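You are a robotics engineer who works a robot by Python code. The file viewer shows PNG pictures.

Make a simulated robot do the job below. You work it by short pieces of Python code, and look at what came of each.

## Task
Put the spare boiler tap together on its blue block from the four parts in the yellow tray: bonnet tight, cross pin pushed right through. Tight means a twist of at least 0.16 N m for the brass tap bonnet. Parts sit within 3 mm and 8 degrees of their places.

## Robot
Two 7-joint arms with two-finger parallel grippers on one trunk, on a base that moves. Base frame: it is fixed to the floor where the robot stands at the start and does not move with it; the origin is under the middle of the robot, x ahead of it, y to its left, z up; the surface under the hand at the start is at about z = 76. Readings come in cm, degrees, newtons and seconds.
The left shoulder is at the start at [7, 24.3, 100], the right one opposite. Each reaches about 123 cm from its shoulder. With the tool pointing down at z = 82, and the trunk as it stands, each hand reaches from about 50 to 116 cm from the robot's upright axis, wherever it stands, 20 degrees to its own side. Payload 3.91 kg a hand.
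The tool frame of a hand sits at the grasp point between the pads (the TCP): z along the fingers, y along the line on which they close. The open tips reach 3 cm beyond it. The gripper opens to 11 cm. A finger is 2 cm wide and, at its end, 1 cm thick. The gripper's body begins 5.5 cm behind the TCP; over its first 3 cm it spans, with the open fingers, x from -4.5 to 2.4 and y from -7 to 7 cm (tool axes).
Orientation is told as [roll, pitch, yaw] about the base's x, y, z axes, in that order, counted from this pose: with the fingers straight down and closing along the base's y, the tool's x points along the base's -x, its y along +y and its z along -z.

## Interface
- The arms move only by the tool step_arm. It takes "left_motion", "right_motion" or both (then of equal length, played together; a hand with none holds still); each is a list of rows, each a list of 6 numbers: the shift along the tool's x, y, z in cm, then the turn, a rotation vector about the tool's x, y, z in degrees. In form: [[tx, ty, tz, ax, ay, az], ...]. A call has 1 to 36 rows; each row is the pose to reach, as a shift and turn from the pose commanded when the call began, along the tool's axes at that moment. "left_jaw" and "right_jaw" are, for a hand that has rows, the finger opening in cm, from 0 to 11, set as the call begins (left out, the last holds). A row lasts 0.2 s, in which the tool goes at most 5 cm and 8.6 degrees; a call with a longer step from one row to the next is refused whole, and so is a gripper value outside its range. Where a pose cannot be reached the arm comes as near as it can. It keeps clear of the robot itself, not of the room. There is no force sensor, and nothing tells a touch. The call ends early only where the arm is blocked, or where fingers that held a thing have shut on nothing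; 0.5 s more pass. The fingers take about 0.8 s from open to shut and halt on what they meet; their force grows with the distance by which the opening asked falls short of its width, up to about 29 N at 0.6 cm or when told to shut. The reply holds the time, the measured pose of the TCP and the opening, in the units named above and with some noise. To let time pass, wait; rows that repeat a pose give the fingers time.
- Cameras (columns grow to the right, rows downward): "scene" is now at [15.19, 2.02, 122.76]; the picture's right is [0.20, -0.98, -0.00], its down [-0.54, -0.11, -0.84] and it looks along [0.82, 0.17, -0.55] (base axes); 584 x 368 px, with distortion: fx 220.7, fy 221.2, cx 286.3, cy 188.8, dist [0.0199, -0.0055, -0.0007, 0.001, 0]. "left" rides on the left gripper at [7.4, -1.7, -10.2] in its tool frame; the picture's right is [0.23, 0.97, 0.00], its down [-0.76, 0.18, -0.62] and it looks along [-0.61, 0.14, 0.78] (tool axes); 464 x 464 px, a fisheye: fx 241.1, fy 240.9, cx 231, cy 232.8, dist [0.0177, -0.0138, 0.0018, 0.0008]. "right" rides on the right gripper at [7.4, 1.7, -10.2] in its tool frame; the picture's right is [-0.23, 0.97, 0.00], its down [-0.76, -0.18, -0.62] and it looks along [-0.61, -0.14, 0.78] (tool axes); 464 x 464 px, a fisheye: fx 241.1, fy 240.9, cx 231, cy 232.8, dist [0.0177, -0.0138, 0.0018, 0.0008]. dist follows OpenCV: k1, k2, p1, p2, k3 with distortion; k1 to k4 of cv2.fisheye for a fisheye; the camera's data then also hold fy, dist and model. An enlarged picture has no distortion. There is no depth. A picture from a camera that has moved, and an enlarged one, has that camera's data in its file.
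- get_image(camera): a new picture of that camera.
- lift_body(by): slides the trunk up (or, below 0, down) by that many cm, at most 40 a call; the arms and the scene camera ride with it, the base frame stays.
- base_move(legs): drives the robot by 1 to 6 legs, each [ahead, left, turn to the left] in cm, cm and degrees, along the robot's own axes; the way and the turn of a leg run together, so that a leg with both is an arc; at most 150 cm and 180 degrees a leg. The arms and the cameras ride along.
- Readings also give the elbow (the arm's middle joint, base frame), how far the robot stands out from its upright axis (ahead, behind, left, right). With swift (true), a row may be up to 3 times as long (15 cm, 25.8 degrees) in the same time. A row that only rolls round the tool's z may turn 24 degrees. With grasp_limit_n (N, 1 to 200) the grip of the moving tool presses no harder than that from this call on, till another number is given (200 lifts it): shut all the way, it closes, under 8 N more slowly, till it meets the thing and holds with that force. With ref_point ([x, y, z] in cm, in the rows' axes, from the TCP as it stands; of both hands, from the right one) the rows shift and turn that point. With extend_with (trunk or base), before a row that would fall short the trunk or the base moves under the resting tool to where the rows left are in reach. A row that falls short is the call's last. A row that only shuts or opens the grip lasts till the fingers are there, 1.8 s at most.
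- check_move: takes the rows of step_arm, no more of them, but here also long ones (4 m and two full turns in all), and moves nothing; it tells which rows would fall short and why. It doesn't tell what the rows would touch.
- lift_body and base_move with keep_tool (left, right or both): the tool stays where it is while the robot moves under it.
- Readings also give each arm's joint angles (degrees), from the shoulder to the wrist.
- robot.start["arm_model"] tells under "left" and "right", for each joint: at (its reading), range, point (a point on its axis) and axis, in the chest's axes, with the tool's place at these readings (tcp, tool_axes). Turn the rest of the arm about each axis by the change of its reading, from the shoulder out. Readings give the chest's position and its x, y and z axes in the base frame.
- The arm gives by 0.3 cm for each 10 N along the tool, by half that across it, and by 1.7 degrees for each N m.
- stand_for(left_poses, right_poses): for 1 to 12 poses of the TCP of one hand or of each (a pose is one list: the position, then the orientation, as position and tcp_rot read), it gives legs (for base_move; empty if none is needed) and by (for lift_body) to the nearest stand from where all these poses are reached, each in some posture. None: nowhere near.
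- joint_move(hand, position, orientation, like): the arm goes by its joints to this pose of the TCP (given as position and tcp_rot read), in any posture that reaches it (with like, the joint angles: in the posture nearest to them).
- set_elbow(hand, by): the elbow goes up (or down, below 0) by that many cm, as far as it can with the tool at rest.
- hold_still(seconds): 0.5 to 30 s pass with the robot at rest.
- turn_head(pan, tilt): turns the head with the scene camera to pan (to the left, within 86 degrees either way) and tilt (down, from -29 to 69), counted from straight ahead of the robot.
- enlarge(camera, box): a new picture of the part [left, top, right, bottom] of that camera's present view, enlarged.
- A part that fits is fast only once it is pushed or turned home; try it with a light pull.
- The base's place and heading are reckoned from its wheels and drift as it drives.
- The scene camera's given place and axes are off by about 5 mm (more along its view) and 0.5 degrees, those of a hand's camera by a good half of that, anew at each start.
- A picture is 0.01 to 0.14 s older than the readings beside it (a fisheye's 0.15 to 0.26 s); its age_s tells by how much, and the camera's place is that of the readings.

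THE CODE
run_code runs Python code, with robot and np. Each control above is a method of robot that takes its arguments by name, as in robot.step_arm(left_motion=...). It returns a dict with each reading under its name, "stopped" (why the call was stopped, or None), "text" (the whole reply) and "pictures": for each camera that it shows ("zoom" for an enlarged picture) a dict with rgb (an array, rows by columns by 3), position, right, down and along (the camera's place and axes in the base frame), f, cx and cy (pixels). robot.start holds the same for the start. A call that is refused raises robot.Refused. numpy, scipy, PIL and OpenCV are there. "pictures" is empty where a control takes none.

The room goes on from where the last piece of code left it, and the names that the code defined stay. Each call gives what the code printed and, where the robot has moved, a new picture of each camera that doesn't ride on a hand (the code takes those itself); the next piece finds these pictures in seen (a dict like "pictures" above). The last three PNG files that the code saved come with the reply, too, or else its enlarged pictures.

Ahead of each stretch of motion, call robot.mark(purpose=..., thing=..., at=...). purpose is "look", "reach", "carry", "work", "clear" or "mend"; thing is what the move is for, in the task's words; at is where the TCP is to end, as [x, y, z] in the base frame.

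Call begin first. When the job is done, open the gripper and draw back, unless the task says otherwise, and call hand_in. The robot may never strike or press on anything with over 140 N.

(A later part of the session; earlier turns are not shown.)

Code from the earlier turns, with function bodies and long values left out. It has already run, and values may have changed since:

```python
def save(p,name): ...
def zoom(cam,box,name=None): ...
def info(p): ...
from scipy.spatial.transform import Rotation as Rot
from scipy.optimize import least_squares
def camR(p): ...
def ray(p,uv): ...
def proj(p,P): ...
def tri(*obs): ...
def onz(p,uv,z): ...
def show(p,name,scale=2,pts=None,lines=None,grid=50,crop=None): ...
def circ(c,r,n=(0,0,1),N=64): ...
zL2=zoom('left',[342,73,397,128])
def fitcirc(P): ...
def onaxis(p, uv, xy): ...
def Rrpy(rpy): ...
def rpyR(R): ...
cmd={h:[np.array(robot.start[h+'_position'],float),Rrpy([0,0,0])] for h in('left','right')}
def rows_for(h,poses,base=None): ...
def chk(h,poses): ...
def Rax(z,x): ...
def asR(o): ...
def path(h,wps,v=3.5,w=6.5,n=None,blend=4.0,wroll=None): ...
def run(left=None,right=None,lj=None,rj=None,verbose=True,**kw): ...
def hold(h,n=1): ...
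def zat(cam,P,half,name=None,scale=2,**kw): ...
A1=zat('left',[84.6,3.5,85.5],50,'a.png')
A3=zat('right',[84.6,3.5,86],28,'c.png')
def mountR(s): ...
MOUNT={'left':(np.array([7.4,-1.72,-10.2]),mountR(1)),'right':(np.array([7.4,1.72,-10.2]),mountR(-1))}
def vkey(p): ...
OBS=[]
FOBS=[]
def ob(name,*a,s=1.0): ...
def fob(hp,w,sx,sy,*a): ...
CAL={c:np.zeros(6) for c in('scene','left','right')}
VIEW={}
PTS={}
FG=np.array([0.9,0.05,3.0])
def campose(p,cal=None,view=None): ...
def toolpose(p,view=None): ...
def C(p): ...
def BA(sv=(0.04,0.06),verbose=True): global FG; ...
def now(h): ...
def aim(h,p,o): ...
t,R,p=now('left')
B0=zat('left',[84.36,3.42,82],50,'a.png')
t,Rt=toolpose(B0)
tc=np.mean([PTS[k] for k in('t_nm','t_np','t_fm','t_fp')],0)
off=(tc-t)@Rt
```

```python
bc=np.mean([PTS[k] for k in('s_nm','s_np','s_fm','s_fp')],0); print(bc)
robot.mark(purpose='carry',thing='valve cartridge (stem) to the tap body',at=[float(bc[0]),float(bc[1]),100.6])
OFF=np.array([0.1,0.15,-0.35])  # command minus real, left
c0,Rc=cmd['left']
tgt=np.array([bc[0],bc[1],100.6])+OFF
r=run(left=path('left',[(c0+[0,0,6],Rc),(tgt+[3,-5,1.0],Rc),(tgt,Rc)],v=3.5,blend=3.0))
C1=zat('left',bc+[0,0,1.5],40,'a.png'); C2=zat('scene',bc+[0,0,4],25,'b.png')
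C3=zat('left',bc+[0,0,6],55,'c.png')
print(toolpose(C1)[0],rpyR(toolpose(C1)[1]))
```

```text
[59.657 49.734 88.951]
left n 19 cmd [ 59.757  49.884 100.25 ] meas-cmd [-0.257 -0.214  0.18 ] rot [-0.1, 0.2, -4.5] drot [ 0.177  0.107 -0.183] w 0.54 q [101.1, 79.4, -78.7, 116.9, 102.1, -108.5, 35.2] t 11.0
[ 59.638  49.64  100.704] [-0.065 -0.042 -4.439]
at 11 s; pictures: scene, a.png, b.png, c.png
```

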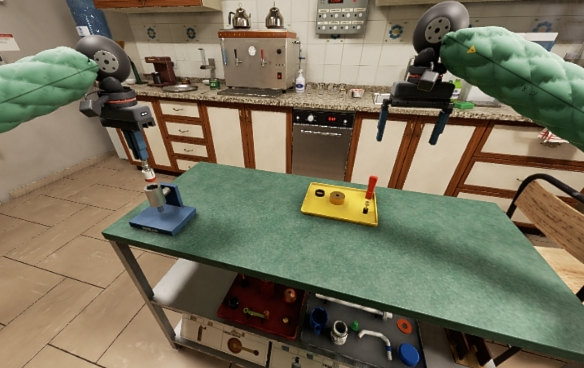

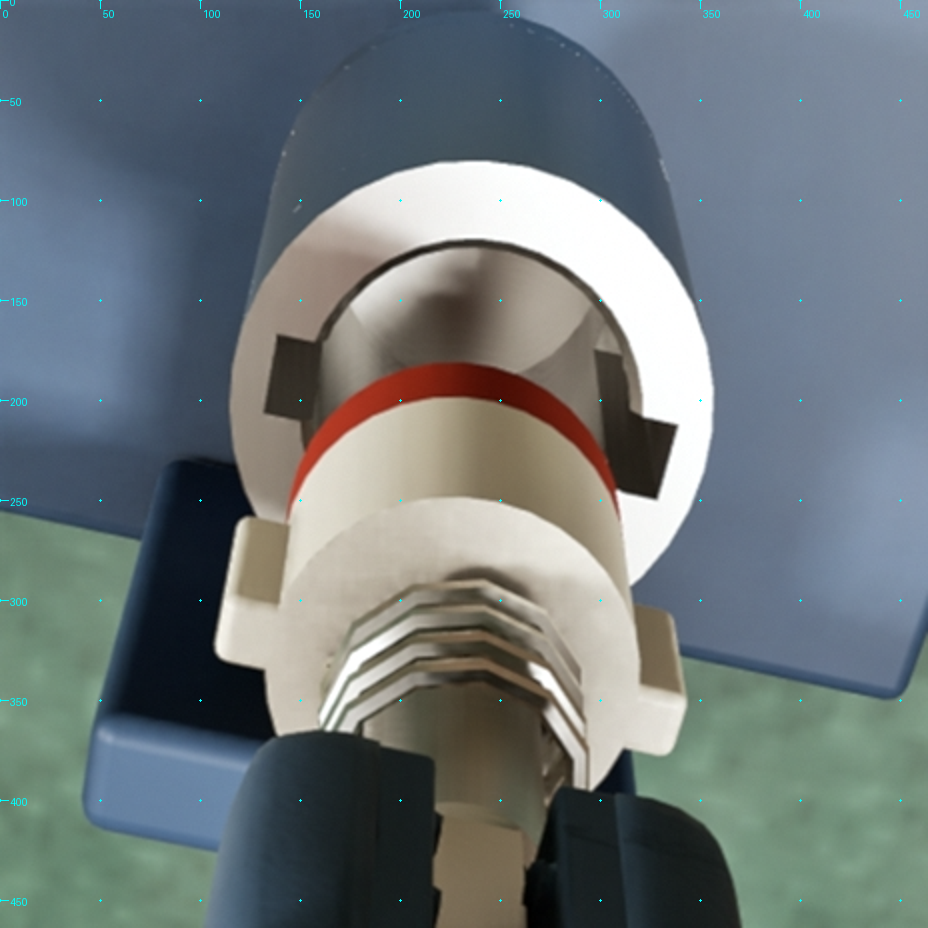

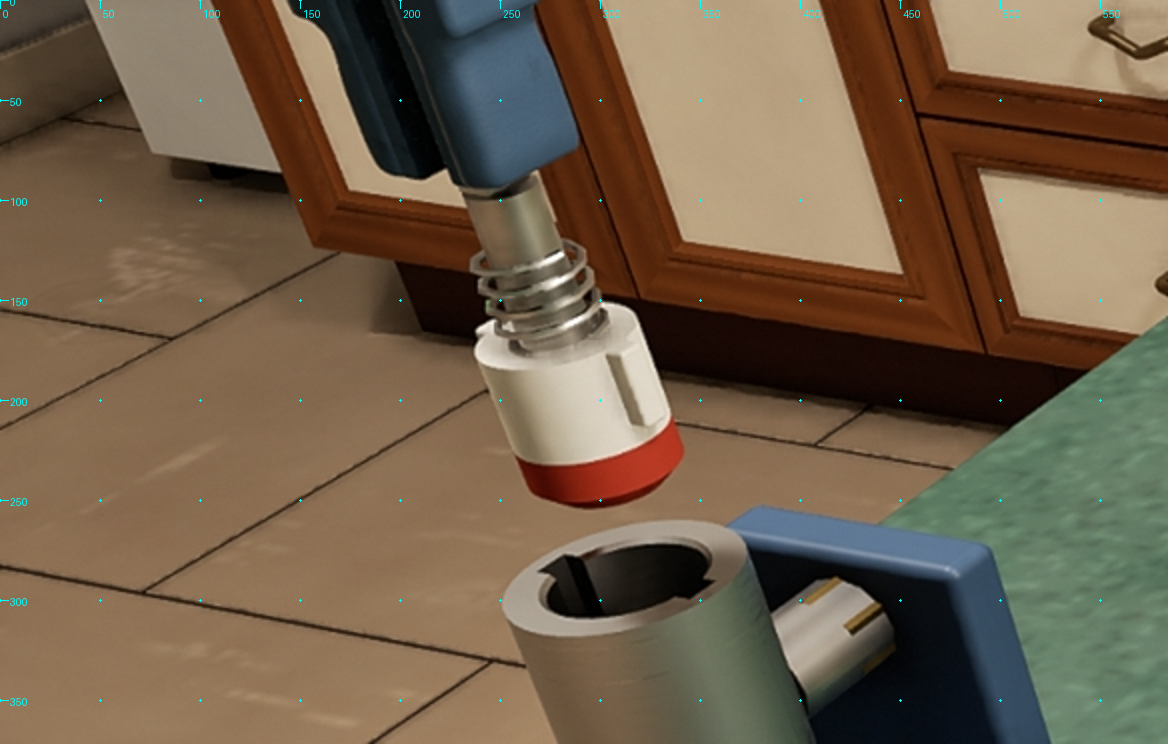

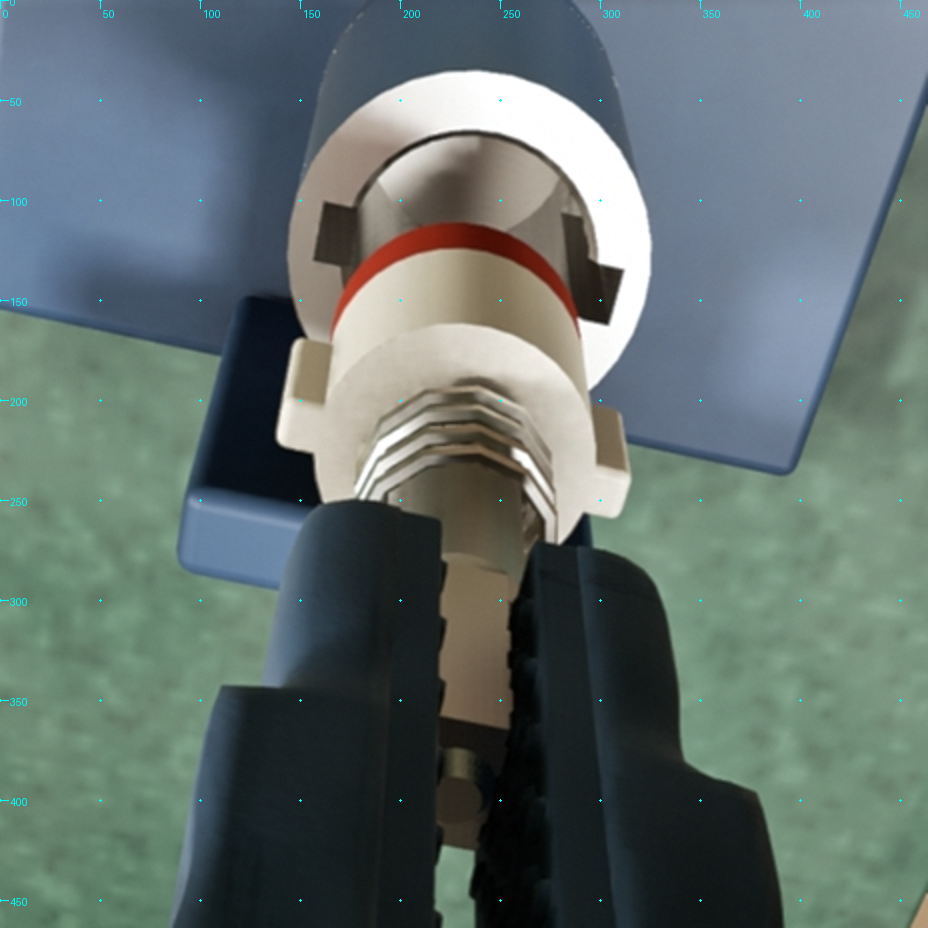

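```python
for n,a,b in [('s_nm',(138,166.5),(338,297.5)),('s_fm',(131.5,206),(357.5,290)),('s_np',(339,212.5),(268.5,285)),('s_fp',(328.5,249.5),(281.5,276))]:
    ob(n,(C1,a))
    if n!='s_nm': ob(n,(C2,b))
ob('s_nm',(C2,(344.5,299.5)))
s=BA(sv=(0.08,0.08))
bc=np.mean([PTS[k] for k in('s_nm','s_np','s_fm','s_fp')],0); d=(PTS['s_np']+PTS['s_fp']-PTS['s_nm']-PTS['s_fm']); byaw=-np.degrees(np.arctan2(d[0],d[1])); print(bc,byaw)
t,Rt=toolpose(C1); print('tool',t,rpyR(Rt),VIEW[vkey(C1)],'cmd-real',cmd['left'][0]-t)
def fitc(obs,x0,fix=None):
    obs=[(C(p),pts) for p,pts in obs]; fix=fix or {}
    def f(x):
        r=[np.linalg.norm(onz(p,uv,x[2])[:2]-x[:2])-x[3] for p,pts in obs for uv in pts]
        return np.r_[r,[(x[i]-v)*30 for i,v in fix.items()]]
    s=least_squares(f,x0); return s.x,np.abs(s.fun).max()
print('body',fitc([(C1,[(237,80),(115,203),(356.5,197),(300,96),(150,119),(340,258),(124,247)]),(C2,[(251,302),(373,276),(290,318),(335,260)])],[59.6,49.7,89,2.1]))
print('cuptop',fitc([(C1,[(228,248),(132.5,338),(319.5,335),(150,287),(300,281),(306,383)]),(C2,[(237,175),(262,185.5),(300,175),(318,158)])],[59.6,49.7,94,1.35]))
print('redwhite',fitc([(C1,[(228,198),(150,243),(300,239),(175,214),(270,210)]),(C2,[(280,233.5),(310,227.5),(330,215),(262,230)])],[59.6,49.7,92,1.35]))
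print('redbot',fitc([(C1,[(228,180.5),(153,225),(302,221),(175,198),(270,191)])],[59.6,49.7,92,1.35],{3:1.35}))
for uv in [(112,298),(108,328),(344,349),(336,378)]: print(onz(C(C1),uv,94.0))
```

```text
cost 23.532575406338843 FG [0.964 0.078 2.997]
scene [ 0.134 -0.107  0.271  0.254  0.132 -0.064]
left [ 0.002 -0.054  0.542 -0.043 -0.123 -0.108]
right [ 0.088  0.197  0.037  0.294 -0.184  0.051]
  fres (-1, 1, 3.0) left [317.5 403. ] [ 0.243 -2.085]
[59.663 49.734 89.017] -3.8532536076999686
tool [ 59.633  49.643 100.666] [-0.066 -0.036 -4.438] [-0.003  0.003 -0.037 -0.001  0.006  0.001] cmd-real [ 0.123  0.242 -0.416]
body (array([59.656, 49.741, 88.99 ,  2.076]), np.float64(0.03362573582609185))
cuptop (array([59.867, 49.589, 94.11 ,  1.338]), np.float64(0.10979168486916446))
redwhite (array([59.873, 49.578, 92.119,  1.369]), np.float64(0.12163279306178332))
redbot (array([59.79 , 49.64 , 91.364,  1.35 ]), np.float64(0.006959953796985108))
[59.445 47.964 94.   ]
[59.892 47.949 94.   ]
[59.696 51.295 94.   ]
[60.153 51.275 94.   ]
at 11 s; pictures: none, as the robot has not moved
```

```python
from scipy.ndimage import map_coordinates,gaussian_filter
def edges(p,P3,rng=4,thr=6):
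    """snap projected model curve P3 (Nx3) to the strongest edge along normals"""
    q=C(p); uv=proj(q,P3); tg=np.gradient(uv,axis=0); nr=np.c_[-tg[:,1],tg[:,0]]; nr/=np.linalg.norm(nr,axis=1)[:,None]
    if '_g' not in p: p['_g']=gaussian_filter(p['rgb'].astype(float),(0.7,0.7,0))
    ss=np.arange(-rng,rng+.01,.25); out=[]
    H,W=p['rgb'].shape[:2]
    for a,n in zip(uv,nr):
        if not(3<a[0]<W-4 and 3<a[1]<H-4): continue
        X=a+np.outer(ss,n); v=np.array([map_coordinates(p['_g'][...,c],[X[:,1],X[:,0]],order=3,prefilter=False) for c in range(3)])
        g=np.linalg.norm(np.gradient(v,ss,axis=1),axis=0); k=np.argmax(g)
        if g[k]>thr and 0<k<len(ss)-1: out.append(X[k])
    return out
def arc(x,a0,a1,N=25):
    t=np.radians(np.linspace(a0,a1,N)); return np.c_[x[0]+x[3]*np.cos(t),x[1]+x[3]*np.sin(t),np.full(N,x[2])]
def snapc(specs,x0,fix=None,rngs=(6,3,2),thr=5):
    x=np.array(x0,float); fix=fix or {}
    for rng in rngs:
        obs=[(C(p),edges(p,arc(x,a0,a1),rng,thr)) for p,a0,a1 in specs]
        rs=[ray(p,uv) for p,pts in obs for uv in pts]; O=np.array([a for a,b in rs]); D=np.array([b for a,b in rs])
        def f(x):
            X=O+D*((x[2]-O[:,2])/D[:,2])[:,None]
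            return np.r_[np.linalg.norm(X[:,:2]-x[:2],axis=1)-x[3],[(x[i]-v)*300 for i,v in fix.items()]]
        s=least_squares(f,x,loss='soft_l1',f_scale=0.015); x=s.x
    print('  n',len(rs),'rms',np.sqrt(np.mean(s.fun**2)).round(4),'x',x); return x
xb=snapc([(C1,80,280),(C2,140,320),(C2,60,130)],[59.656,49.741,88.99,2.076])
xt=snapc([(C1,105,255),(C2,140,250)],[59.87,49.59,94.11,1.34])
xr=snapc([(C1,125,250),(C2,150,300)],[59.87,49.58,92.12,1.35])
ls=[arc(x,0,360,80) for x in(xb,xt,xr)]
show(C(C1),'a.png',lines=ls); show(C(C2),'b.png',scale=4,lines=ls,crop=(200,120,420,340))
```

```text
n 75 rms 0.0103 x [59.665 49.741 89.011  2.089]
  n 22 rms 0.0194 x [59.999 49.529 94.167  1.448]
  n 39 rms 0.0306 x [59.905 49.573 92.178  1.436]
at 11 s; pictures: a.png, b.png
```

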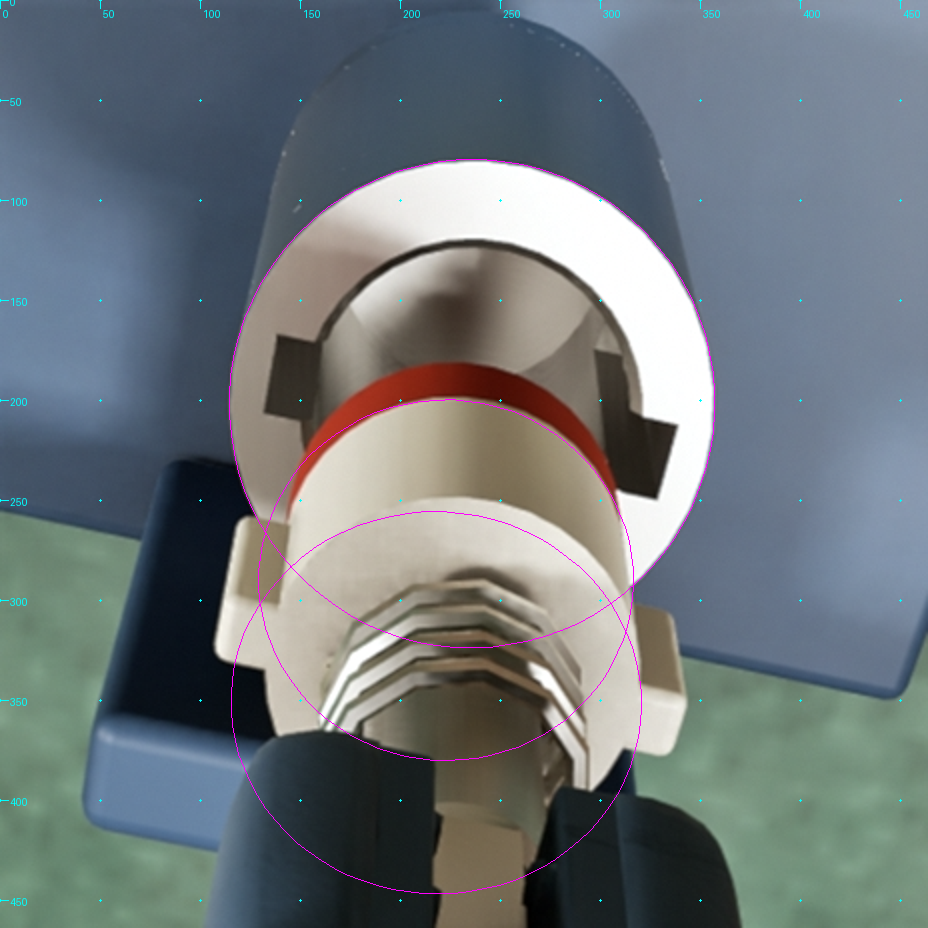

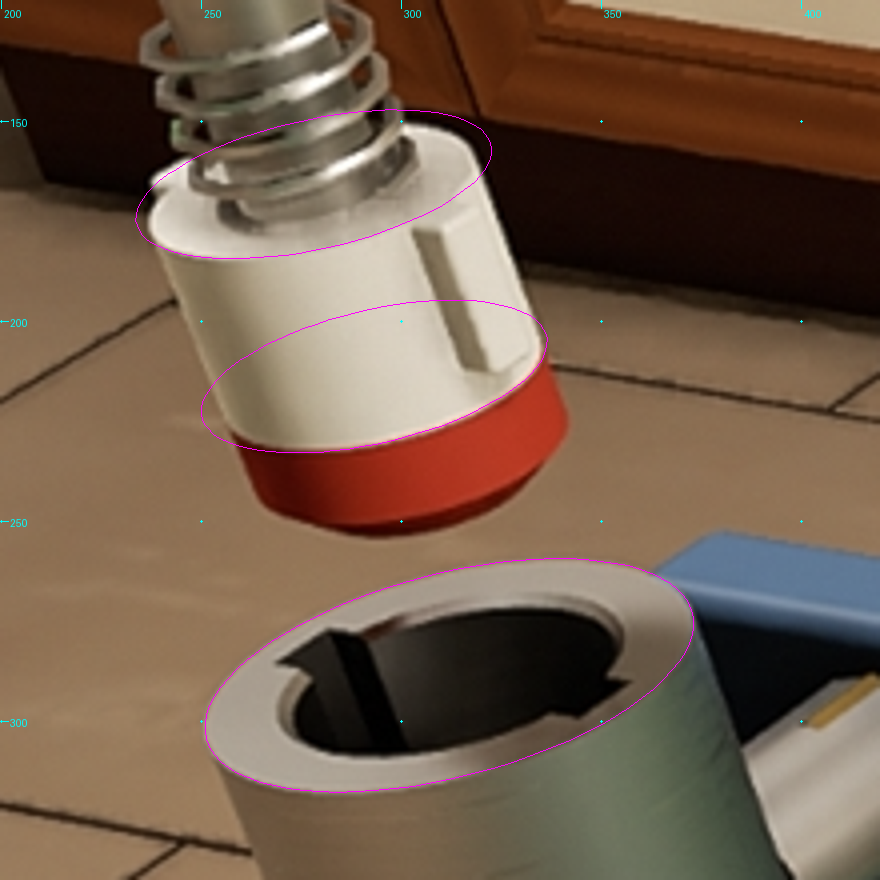

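```python
xt=snapc([(C1,110,250),(C1,285,300),(C1,45,65),(C2,120,230),(C2,300,350)],[59.80,49.62,94.0,1.33],rngs=(3,2,2),thr=3)
xr=snapc([(C1,125,250),(C2,145,310)],[59.80,49.62,92.08,1.34],rngs=(3,2,2))
xq=snapc([(C1,125,250),(C2,140,175),(C2,290,315)],[59.80,49.62,91.35,1.34],rngs=(3,2,2))
ls=[arc(x,0,360,80) for x in(xb,xt,xr,xq)]
show(C(C1),'a.png',lines=ls); show(C(C2),'b.png',scale=4,lines=ls,crop=(200,120,420,340))
```

```text
n 69 rms 0.024 x [59.897 49.627 93.846  1.342]
  n 41 rms 0.0276 x [59.888 49.582 92.174  1.433]
  n 49 rms 0.0122 x [59.884 49.61  91.316  1.402]
at 11 s; pictures: a.png, b.png
```

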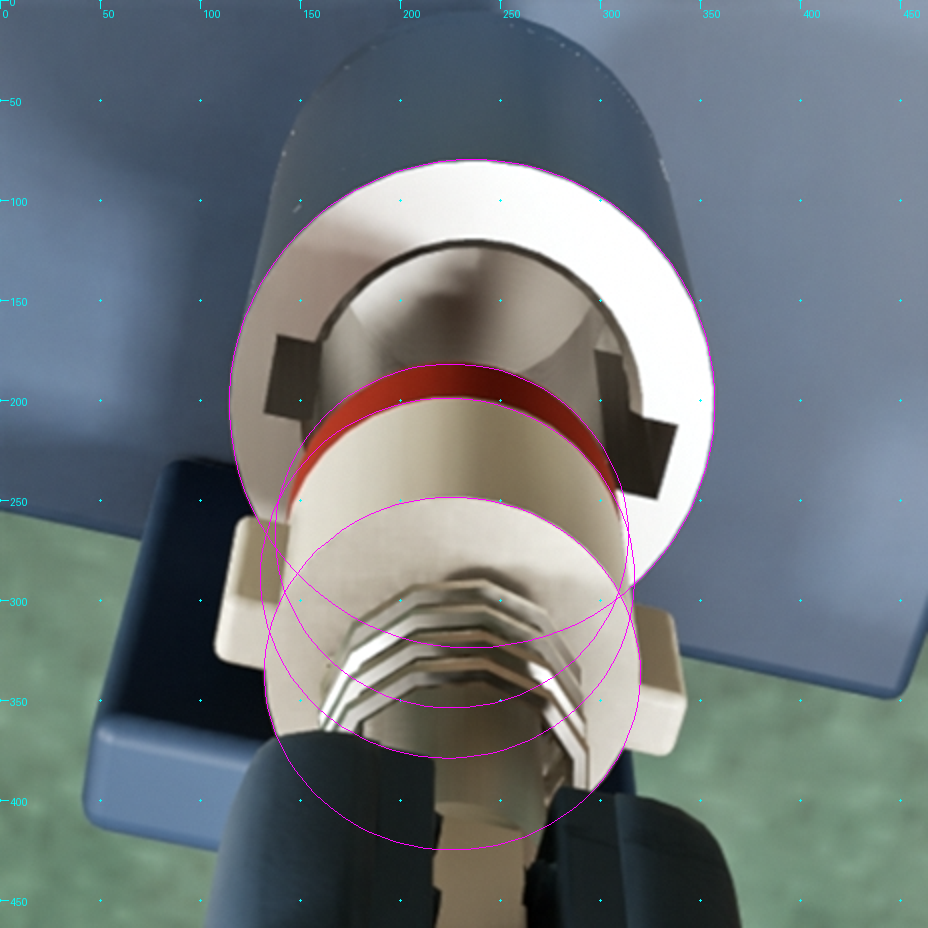

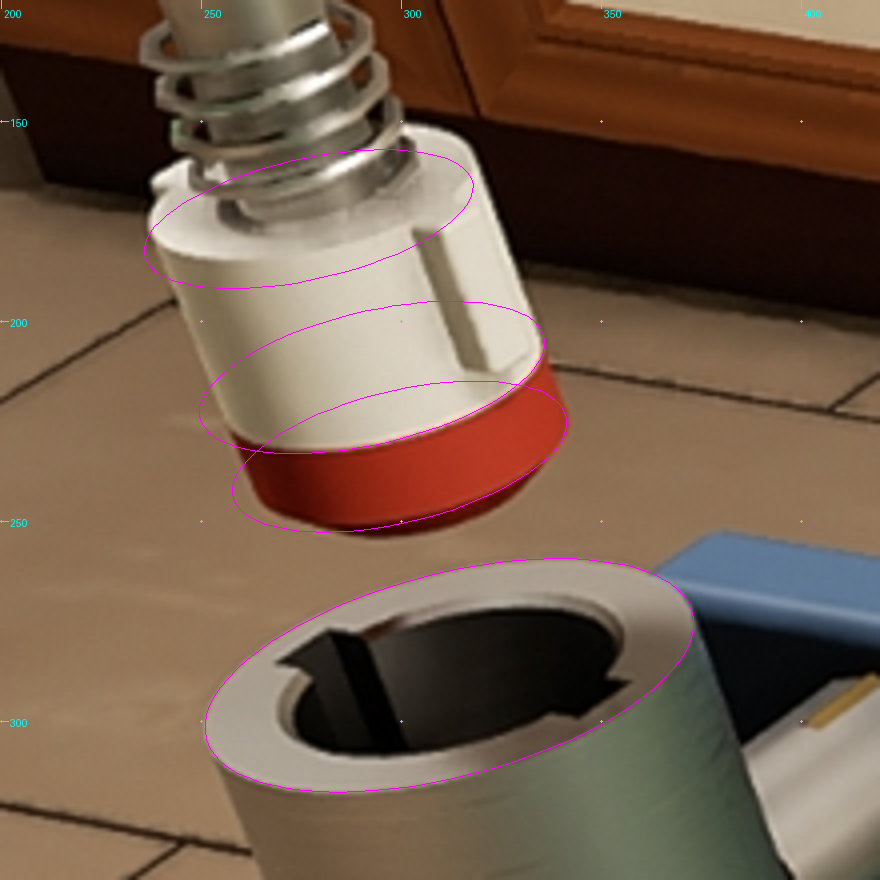

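```python
r=robot.hold_still(seconds=0.5); print(r['time_s'],r['left_position'],r['left_tcp_rot'])
D1=zat('left',bc+[0,0,1.5],40); D2=zat('scene',bc+[0,0,4],25)
print(info(C1),info(D1),info(C2),info(D2),sep='\n')
show(D1,'a.png'); show(D2,'b.png',scale=4,crop=(200,120,420,340),grid=20)
```

```text
11.5 [59.5, 49.68, 100.43] [-0.1, 0.2, -4.5]
{'position': array([ 52.12,  48.51, 110.9 ]), 'right': array([-0.151,  0.989, -0.001]), 'down': array([0.773, 0.119, 0.623]), 'along': array([ 0.616,  0.093, -0.783]), 'f': 1236.4, 'cx': 226.2, 'cy': 648.8, 'age_s': 0.242, 'cam': 'left', '_R': array([[-0.151,  0.773,  0.616],
       [ 0.989,  0.119,  0.093],
       [-0.001,  0.623, -0.783]]), '_g': array([[[ 87.158, 101.216, 119.402],
        [ 87.489, 101.669, 120.501],
        [ 87.234, 101.463, 121.066],
        ...,
        [139.555, 154.553, 174.73 ],
        [139.276, 154.273, 174.322],
        [139.879, 154.872, 174.874]],

       [[ 86.762, 101.107, 119.209],
        [ 86.48 , 101.184, 119.695],
        [ 85.623, 100.52 , 119.734],
        ...,
        [139.857, 154.819, 175.466],
        [140.143, 155.097, 175.265],
        [140.458, 155.292, 175.299]],

       [[ 85.806, 100.643, 118.779],
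        [ 85.123, 100.186, 118.785],
        [ 84.13 ,  99.439, 118.683],
        ...,
        [139.451, 154.449, 175.22 ],
        [139.703, 154.573, 174.747],
        [139.942, 154.336, 174.343]],

       ...,

       [[106.546, 137.627, 113.836],
        [106.671, 137.867, 114.12 ],
        [107.158, 138.6  , 114.888],
        ...,
        [114.106, 139.64 , 119.043],
        [114.399, 140.08 , 119.104],
        [115.834, 141.44 , 120.171]],

       [[105.711, 137.097, 113.88 ],
        [106.19 , 137.513, 114.248],
        [106.637, 138.199, 114.696],
        ...,
        [114.255, 139.537, 119.077],
        [114.267, 139.795, 119.122],
        [115.62 , 140.948, 120.283]],

       [[104.209, 136.593, 113.575],
        [105.554, 137.665, 114.486],
        [106.133, 138.565, 114.893],
        ...,
        [115.351, 140.411, 119.741],
        [115.244, 140.376, 119.909],
        [116.285, 141.341, 120.669]]], shape=(464, 464, 3))}
{'position': array([ 52.11,  48.52, 110.9 ]), 'right': array([-0.151,  0.989, -0.002]), 'down': array([0.773, 0.119, 0.623]), 'along': array([ 0.616,  0.092, -0.782]), 'f': 1236.4, 'cx': 226.2, 'cy': 648.8, 'age_s': 0.217, 'cam': 'left'}
{'position': array([ 15.06,   2.12, 122.78]), 'right': array([ 0.202, -0.98 ,  0.   ]), 'down': array([-0.536, -0.111, -0.837]), 'along': array([ 0.82 ,  0.169, -0.547]), 'f': 1632.8, 'cx': 1301.1, 'cy': 301.8, 'age_s': 0.024, 'cam': 'scene', '_R': array([[ 0.202, -0.536,  0.82 ],
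       [-0.979, -0.111,  0.169],
       [ 0.   , -0.837, -0.547]]), '_g': array([[[ 82.963,  71.208,  58.207],
        [ 81.838,  70.46 ,  57.295],
        [ 80.717,  70.543,  56.942],
        ...,
        [186.425, 166.412, 135.252],
        [186.861, 167.418, 135.643],
        [186.977, 167.74 , 135.76 ]],

       [[ 81.474,  70.324,  57.481],
        [ 80.885,  70.063,  57.061],
        [ 80.118,  70.067,  56.902],
        ...,
        [186.735, 166.234, 135.236],
        [186.779, 166.696, 135.092],
        [186.587, 166.741, 134.971]],

       [[ 80.522,  69.848,  57.297],
        [ 80.259,  69.952,  57.077],
        [ 80.033,  70.014,  57.02 ],
        ...,
        [185.972, 165.349, 134.632],
        [185.581, 164.991, 133.926],
        [184.825, 164.486, 133.444]],

       ...,

       [[147.328, 117.328,  89.167],
        [147.651, 117.658,  89.004],
        [147.613, 117.772,  88.73 ],
        ...,
        [108.787, 137.61 , 112.795],
        [110.312, 139.3  , 114.588],
        [111.642, 140.634, 116.583]],

       [[146.889, 116.676,  89.002],
        [147.115, 116.954,  88.876],
        [147.011, 117.122,  88.476],
        ...,
        [111.166, 140.724, 115.221],
        [113.13 , 142.849, 117.59 ],
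        [114.25 , 143.858, 119.513]],

       [[146.401, 115.633,  88.998],
        [146.831, 116.225,  88.946],
        [146.799, 116.671,  88.674],
        ...,
        [111.884, 141.644, 116.047],
        [113.378, 143.192, 118.081],
        [114.609, 143.998, 119.718]]], shape=(372, 584, 3))}
{'position': array([ 15.05,   2.13, 122.78]), 'right': array([ 0.201, -0.98 ,  0.001]), 'down': array([-0.536, -0.111, -0.837]), 'along': array([ 0.82 ,  0.168, -0.547]), 'f': 1632.8, 'cx': 1301.1, 'cy': 301.8, 'age_s': 0.032, 'cam': 'scene'}
at 12 s; pictures: scene, a.png, b.png
```

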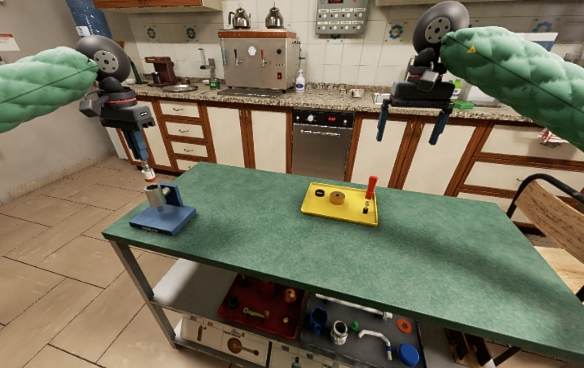

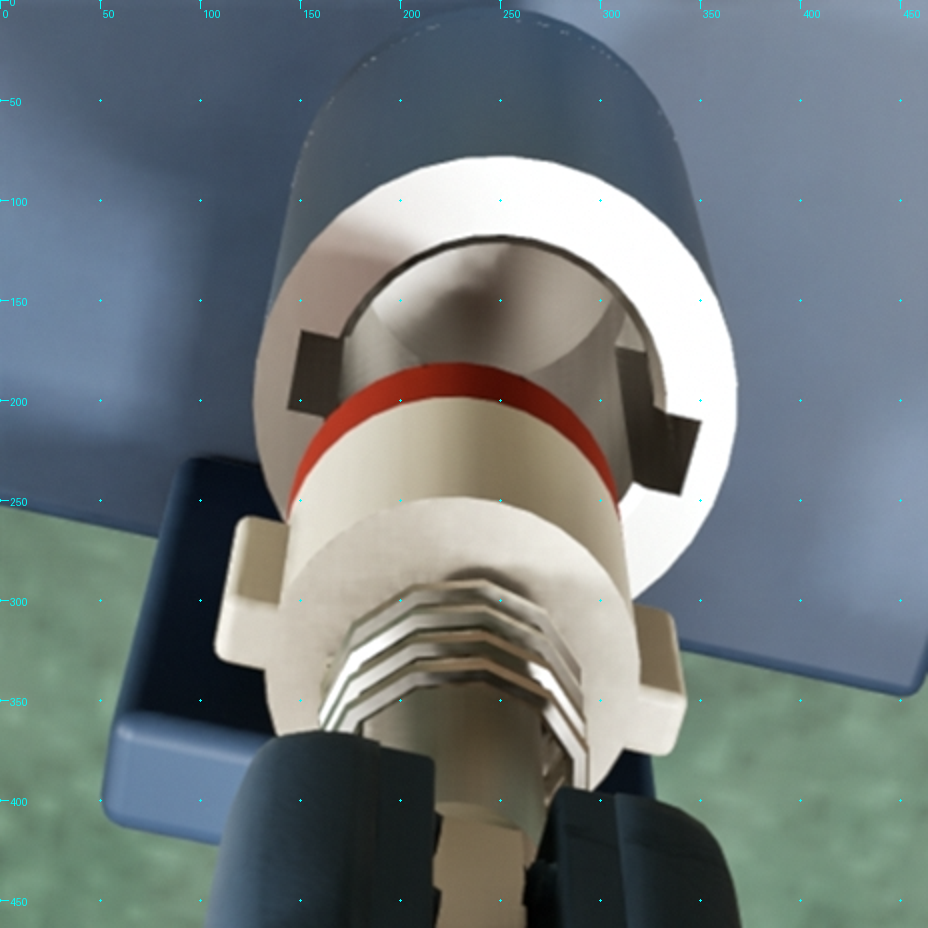

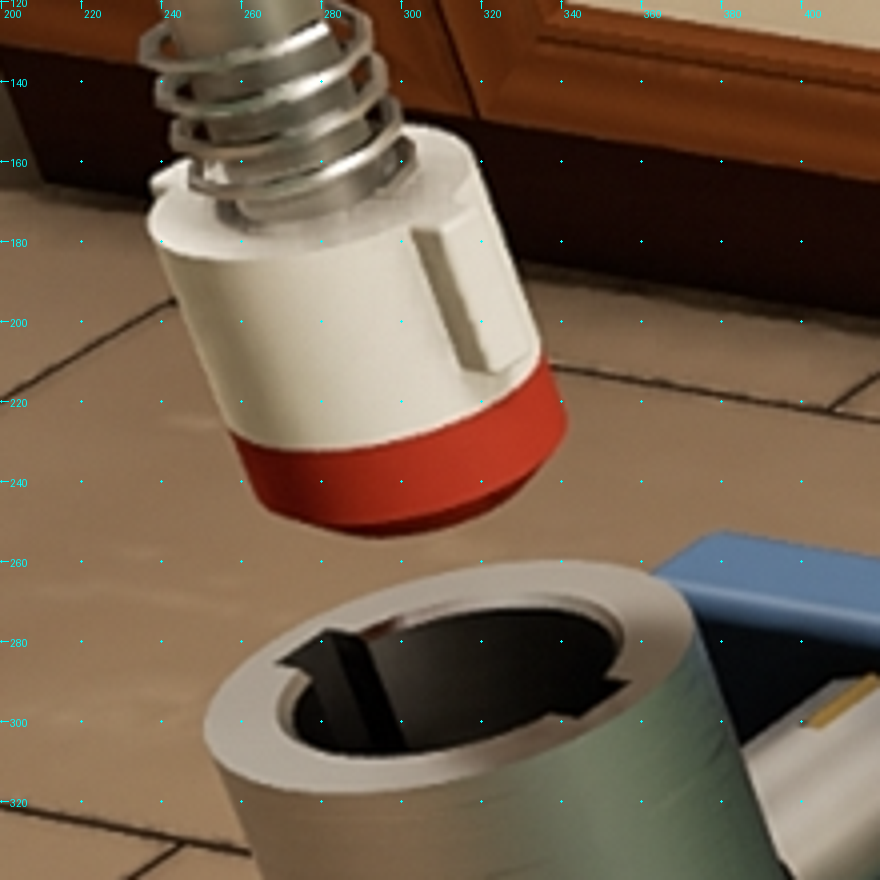

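```python
def info(p): return {k:v for k,v in p.items() if k!='rgb' and k[0]!='_'}
STALE={vkey(A1),vkey(B0),vkey(C1),vkey(A3)}
def BA(sv=(0.04,0.05),verbose=True):
    global FG
    names=sorted({o[0] for o in OBS}); vk=sorted({vkey(o[1]) for o in OBS}|{vkey(o[4]) for o in FOBS}|{vkey(o[0]) for o in FOBS})
    rep={}
    for p in [o[1] for o in OBS]+[o[4] for o in FOBS]+[o[0] for o in FOBS]: rep[vkey(p)]=p
    for n in names:
        if n not in PTS: PTS[n]=tri(*[(C(o[1]),o[2]) for o in OBS if o[0]==n])[0]
    cams=['scene','left','right']; nv=len(vk)
    x0=np.r_[np.concatenate([CAL[c] for c in cams]),FG,np.concatenate([VIEW.get(k,np.zeros(6)) for k in vk]),np.concatenate([PTS[n] for n in names])]
    vi={k:i for i,k in enumerate(vk)}; ni={n:i for i,n in enumerate(names)}
    R0s=np.array([camR(rep[k]) for k in vk]); O0=np.array([rep[k]['position'] for k in vk],float); ci=np.array([cams.index(k[0]) for k in vk])
    ov=np.array([vi[vkey(o[1])] for o in OBS]+[vi[vkey(o[4])] for o in FOBS]); on=np.array([ni[o[0]] for o in OBS])
    pics=[o[1] for o in OBS]+[o[4] for o in FOBS]; K=np.array([[p['f'],p['cx'],p['cy']] for p in pics]); UV=np.array([o[2] for o in OBS]+[o[5] for o in FOBS]); SG=np.array([o[3] for o in OBS]+[2.]*len(FOBS))
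    fh=np.array([vi[vkey(o[0])] for o in FOBS]); fs=np.array([o[1:4] for o in FOBS],float); fm=np.array([MOUNT[o[0]['cam']][0] for o in FOBS]); fR=np.array([MOUNT[o[0]['cam']][1] for o in FOBS])
    SV=np.array([[.25]*3+[.2]*3 if k in STALE else [sv[0]]*3+[sv[1]]*3 for k in vk]); SC=np.array([[.4,.4,.7,.5,.5,.5],[.25,.25,.4,.3,.3,.3],[.25,.25,.4,.3,.3,.3]])
    def f(x):
        cal=x[:18].reshape(3,6); fg=x[18:21]; view=x[21:21+6*nv].reshape(nv,6); pts=x[21+6*nv:].reshape(-1,3)
        R1=Rot.from_rotvec(np.radians(view[:,3:])).as_matrix()@R0s; O1=O0+view[:,:3]
        O2=O1+np.einsum('nij,nj->ni',R1,cal[ci,:3]); R2=R1@Rot.from_rotvec(np.radians(cal[ci,3:])).as_matrix()
        ft=np.c_[fs[:,0]*fg[0],fs[:,1]*(fs[:,2]/2+fg[1]),np.full(len(fs),fg[2])]
        Xf=O1[fh]+np.einsum('nij,nj->ni',R1[fh],np.einsum('nji,nj->ni',fR,ft-fm))
        X=np.r_[pts[on],Xf]; c=np.einsum('ni,nij->nj',X-O2[ov],R2[ov])
        e=(K[:,:1]*c[:,:2]/c[:,2:]+K[:,1:]-UV)/SG[:,None]
        return np.r_[e.ravel(),(cal/SC).ravel(),(fg-[.9,.05,3.0])/[.2,.08,.06],(view/SV).ravel()]
    s=least_squares(f,x0,loss='soft_l1',f_scale=2.0); x=s.x
    for i,c in enumerate(cams): CAL[c]=x[6*i:6*i+6]
    FG=x[18:21]
    for k,i in vi.items(): VIEW[k]=x[21+6*i:27+6*i]
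    for n,i in ni.items(): PTS[n]=x[21+6*nv+3*i:24+6*nv+3*i]
    if verbose:
        print('cost',round(s.cost,1),'FG',FG,*[(c,CAL[c]) for c in cams])
        rr=s.fun
        for i,o in enumerate(OBS):
            if np.abs(rr[2*i:2*i+2]).max()>2: print('  res',o[0],o[1]['cam'],o[2],rr[2*i:2*i+2])
    return s
for n,a,b in [('s_nm',(150.5,164.5),(344,299)),('s_fm',(143.5,204),(357.5,289.8)),('s_np',(350.5,210.5),(268.3,285.2)),('s_fp',(340,247.5),(281.5,276.5))]:
    ob(n,(D1,a),(D2,b))
s=BA()
for k,v in VIEW.items(): print(k[0],np.array(k[1:4]),v,k in STALE)
bc=np.mean([PTS[k] for k in('s_nm','s_np','s_fm','s_fp')],0); d=(PTS['s_np']+PTS['s_fp']-PTS['s_nm']-PTS['s_fm']); byaw=-np.degrees(np.arctan2(d[0],d[1])); print(bc,byaw)
t,Rt=toolpose(D1); print('tool',t,rpyR(Rt),'cmd-real',cmd['left'][0]-t)
xb=snapc([(D1,80,280),(D2,140,320),(D2,60,130)],[*bc,2.085],rngs=(3,2))
xt=snapc([(D1,110,250),(D1,285,300),(D1,45,65),(D2,120,230),(D2,300,350)],[59.82,49.63,bc[2]+5.08,1.33],rngs=(3,2,2),thr=3)
xr=snapc([(D1,125,250),(D2,145,310)],[59.82,49.63,bc[2]+3.1,1.34],rngs=(3,2,2))
xq=snapc([(D1,125,250),(D2,140,175),(D2,290,315)],[59.82,49.63,bc[2]+2.33,1.34],rngs=(3,2,2))
ls=[arc(x,0,360,80) for x in(xb,xt,xr,xq)]
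show(C(D1),'a.png',lines=ls); show(C(D2),'b.png',scale=4,lines=ls,crop=(200,120,420,340))
for k in('bonnet','pin','l_bnm','l_bnp','t_nm'):print(k,PTS[k])
```

```text
cost 18.9 FG [0.965 0.078 2.993] ('scene', array([ 0.231,  0.084,  0.169,  0.33 ,  0.087, -0.188])) ('left', array([ 0.009, -0.061,  0.543, -0.068, -0.161, -0.05 ])) ('right', array([ 0.102,  0.185,  0.064,  0.264, -0.187,  0.035]))
left [ 61.18  34.42 114.7 ] [ 0.001  0.031  0.023  0.023 -0.001 -0.006] False
left [ 77.05   2.   101.48] [-0.001 -0.087 -0.231 -0.108 -0.089  0.058] True
right [ 64.72 -14.37 115.98] [-0.037 -0.152  0.066 -0.105  0.016 -0.011] True
right [ 64.75 -14.33 116.01] [ 0.001 -0.001 -0.011  0.001  0.011 -0.004] False
scene [ 15.19   2.02 122.76] [-0.004  0.002  0.003  0.002 -0.004  0.007] False
scene [ 15.38   1.74 122.64] [ 0.001  0.001 -0.002  0.007  0.001  0.002] False
left [76.75  2.26 96.47] [ 0.032  0.019  0.261 -0.014 -0.051  0.006] True
left [ 52.12  48.51 110.9 ] [-0.03   0.158 -0.119  0.031  0.018  0.021] True
scene [ 15.06   2.12 122.78] [ 0.002 -0.001 -0.001 -0.005 -0.    -0.002] False
left [ 52.11  48.52 110.9 ] [-0.001 -0.026 -0.01  -0.016  0.003 -0.004] False
scene [ 15.05   2.13 122.78] [ 0.002 -0.003 -0.002 -0.006 -0.    -0.006] False
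[59.7   49.916 88.745] -3.9464766478322004
tool [ 59.627  49.617 100.694] [-0.103 -0.052 -4.441] cmd-real [ 0.129  0.267 -0.444]
  n 74 rms 0.0063 x [59.695 49.915 88.74   2.105]
  n 103 rms 0.016 x [59.857 49.591 93.95   1.333]
  n 50 rms 0.0052 x [59.845 49.585 91.951  1.323]
  n 75 rms 0.0024 x [59.844 49.583 91.155  1.318]
bonnet [81.487 -2.903 78.768]
pin [ 76.696 -12.159  80.661]
l_bnm [ 84.505 -14.703  76.377]
l_bnp [ 85.269 -12.943  76.363]
t_nm [83.854  3.073 84.954]
at 12 s; pictures: a.png, b.png
```

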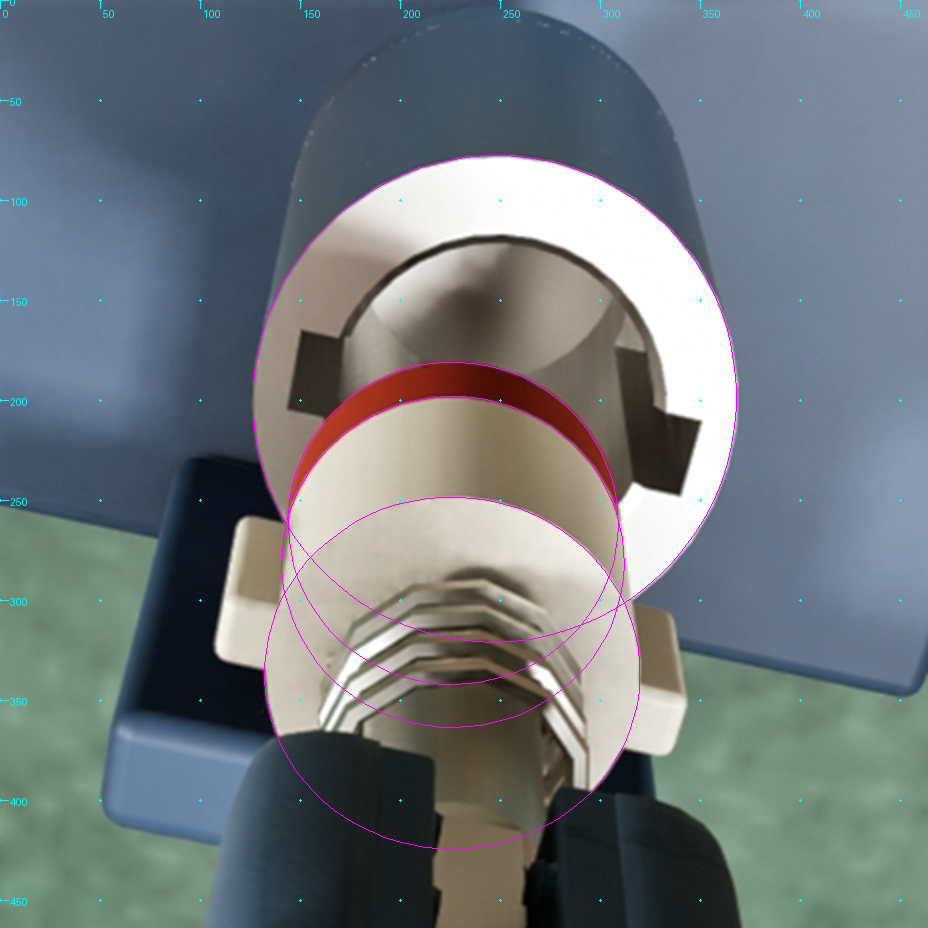

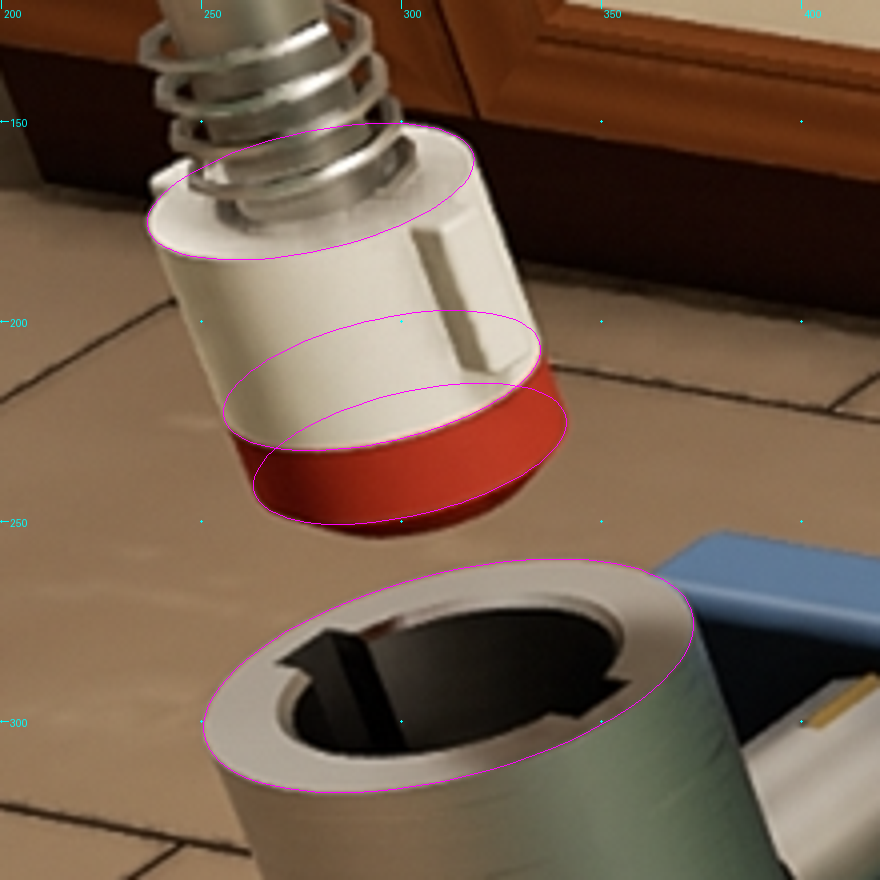

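```python
def Rz(a): return Rot.from_euler('z',a,degrees=True).as_matrix()
robot.mark(purpose='carry',thing='valve cartridge (stem) into the tap body',at=[59.48,49.95,95.5])
c0,Rc=cmd['left']; Rn=Rz(0.45)@Rc
ps=path('left',[(c0+[-0.15,0.33,-1.0],Rn),(c0+[-0.15,0.33,-3.1],Rn)],v=1.0,blend=0.4)
r=run(left=ps); robot.hold_still(seconds=0.5)
E1=zat('left',bc+[0,0,1.5],40); E2=zat('scene',bc+[0,0,2],19)
xb=snapc([(E1,80,280),(E2,140,320)],[*bc,2.1],rngs=(6,3,2))
xt=snapc([(E1,110,250),(E1,285,300),(E1,45,65),(E2,120,230),(E2,300,350)],[*xb[:2],xb[2]+2.1,1.33],rngs=(5,3,2,2),thr=3)
ls=[arc(x,0,360,80) for x in(xb,xt)]
show(C(E1),'a.png',lines=ls); show(C(E2),'b.png',lines=ls); print(toolpose(E1)[0],rpyR(toolpose(E1)[1]))
```

```text
left n 6 cmd [59.607 50.214 97.15 ] meas-cmd [-0.117 -0.274  0.26 ] rot [-0.1, 0.2, -4.0] drot [ 0.177  0.109 -0.133] w 0.54 q [98.7, 80.7, -79.5, 118.0, 100.3, -105.9, 35.0] t 13.0
  n 28 rms 0.0092 x [59.705 49.932 88.734  2.101]
  n 64 rms 0.0105 x [59.684 49.897 90.908  1.326]
[59.349 50.006 97.51 ] [-0.089  0.057 -3.912]
at 14 s; pictures: scene, a.png, b.png
```

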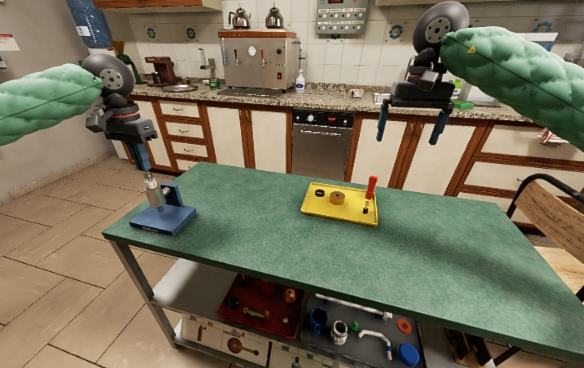

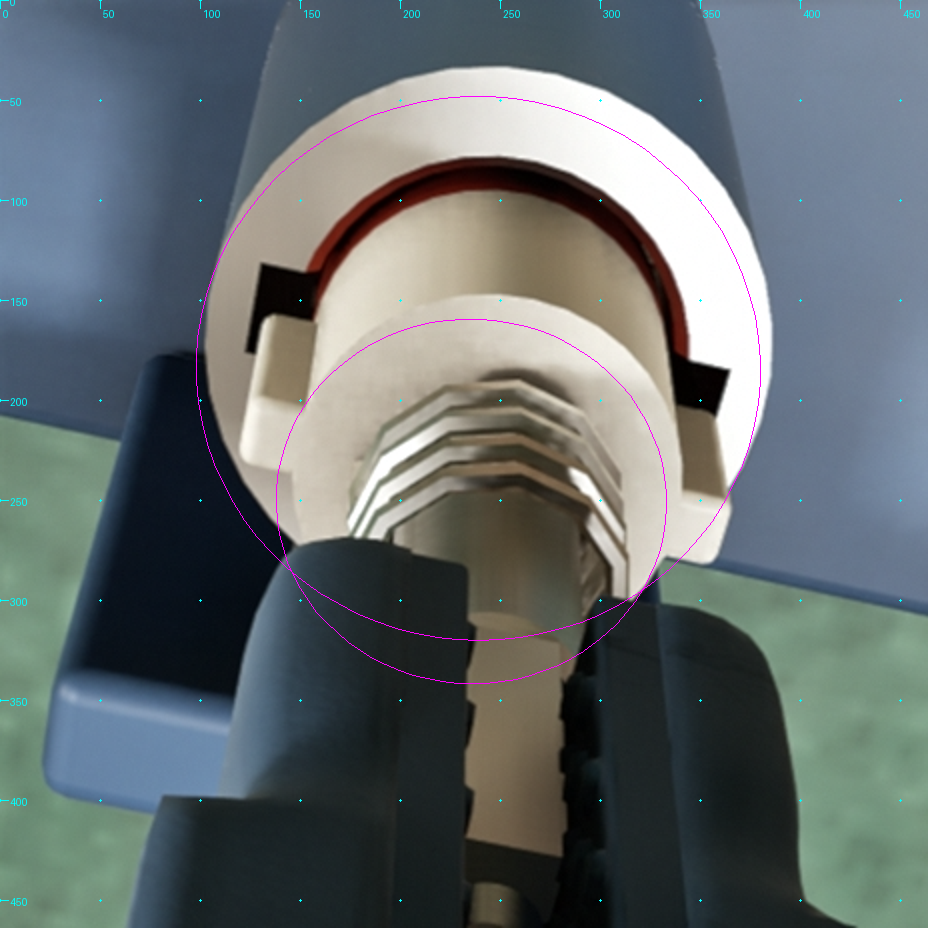

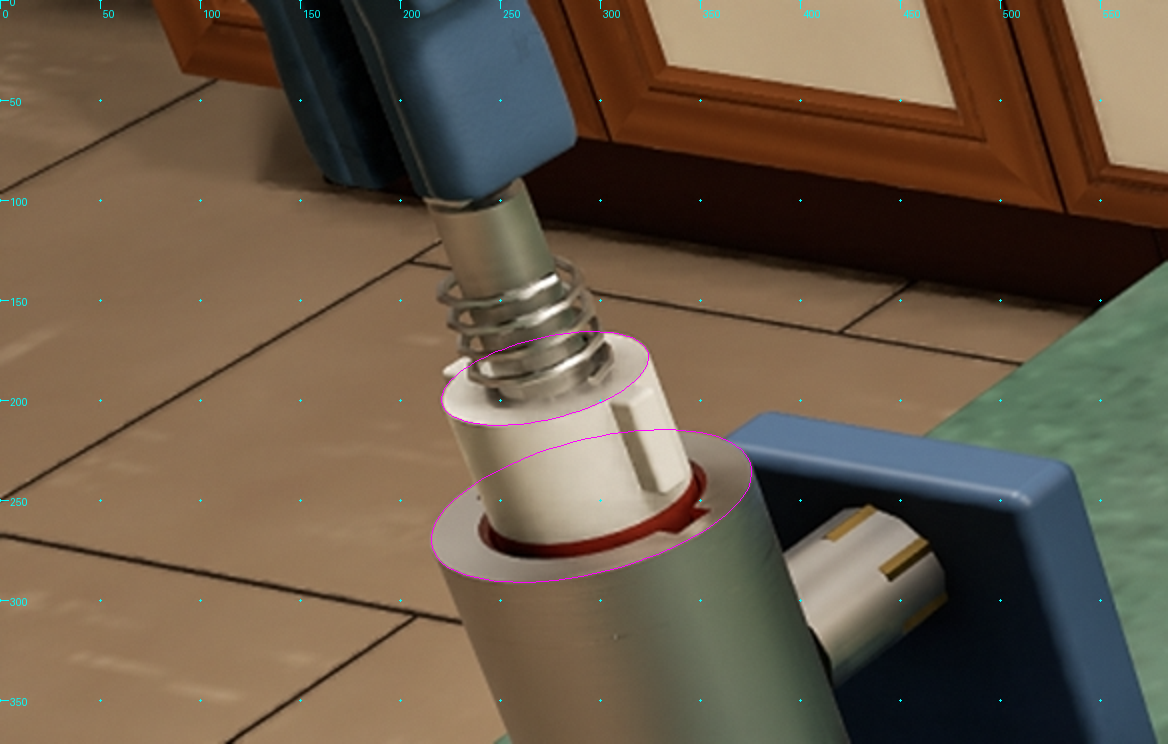

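```python
ex=Rz(byaw)@[1,0,0]; ey=Rz(byaw)@[0,1,0]
print('slot bottom inner near corner',onaxis(C(D1),(308,173),(bc+1.38*ey-0.335*ex)[:2]))
print('slot back wall bottom near',onaxis(C(zL2),(183,271),(bc+1.75*ey-0.335*ex)[:2]),'inner',onaxis(C(zL2),(165,267),(bc+1.38*ey-0.335*ex)[:2]),onaxis(C(zL2),(146,299),(bc+1.38*ey+0.335*ex)[:2]))
for uv in [(268,185),(290,172),(305,155),(190,158),(205,176)]:
    o,d=ray(C(D1),uv); a=d[:2]@d[:2]; b=2*d[:2]@(o-bc)[:2]; c=((o-bc)[:2]**2).sum()-1.42**2; tt=(-b+np.sqrt(b*b-4*a*c))/2/a; print(uv,(o+tt*d)[2]-bc[2])
```

```text
slot bottom inner near corner (np.float64(86.83), np.float64(-0.27))
slot back wall bottom near (np.float64(85.0), np.float64(0.06)) inner (np.float64(84.79), np.float64(0.02)) (np.float64(84.81), np.float64(0.0))
(268, 185) -5.245472063076832
(290, 172) -5.201755080621936
(305, 155) -5.062262129267992
(190, 158) -5.412850875157332
(205, 176) -5.257298102248683
at 14 s; pictures: none, as the robot has not moved
```

```python
c0,Rc=cmd['left']; cE=c0.copy()
robot.mark(purpose='work',thing='valve cartridge (stem), pressed home in the tap body',at=[59.48,49.95,93.4])
r=run(left=[(c0+[0.02,0.03,-dz],Rc) for dz in (0.3,0.9,1.7,2.5,3.2,3.7,4.0,4.2)]); robot.hold_still(seconds=0.5)
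F1=zat('left',bc+[0,0,1.5],45); F2=zat('scene',bc+[0,0,2],19)
show(F1,'a.png'); show(F2,'b.png')
```

```text
left n 8 cmd [59.627 50.244 92.95 ] meas-cmd [-0.197 -0.214  0.31 ] rot [-0.1, 0.2, -4.0] drot [ 0.177  0.109 -0.133] w 0.54 q [95.3, 81.8, -80.6, 119.3, 97.8, -102.2, 34.5] t 15.5
at 16 s; pictures: scene, a.png, b.png
```

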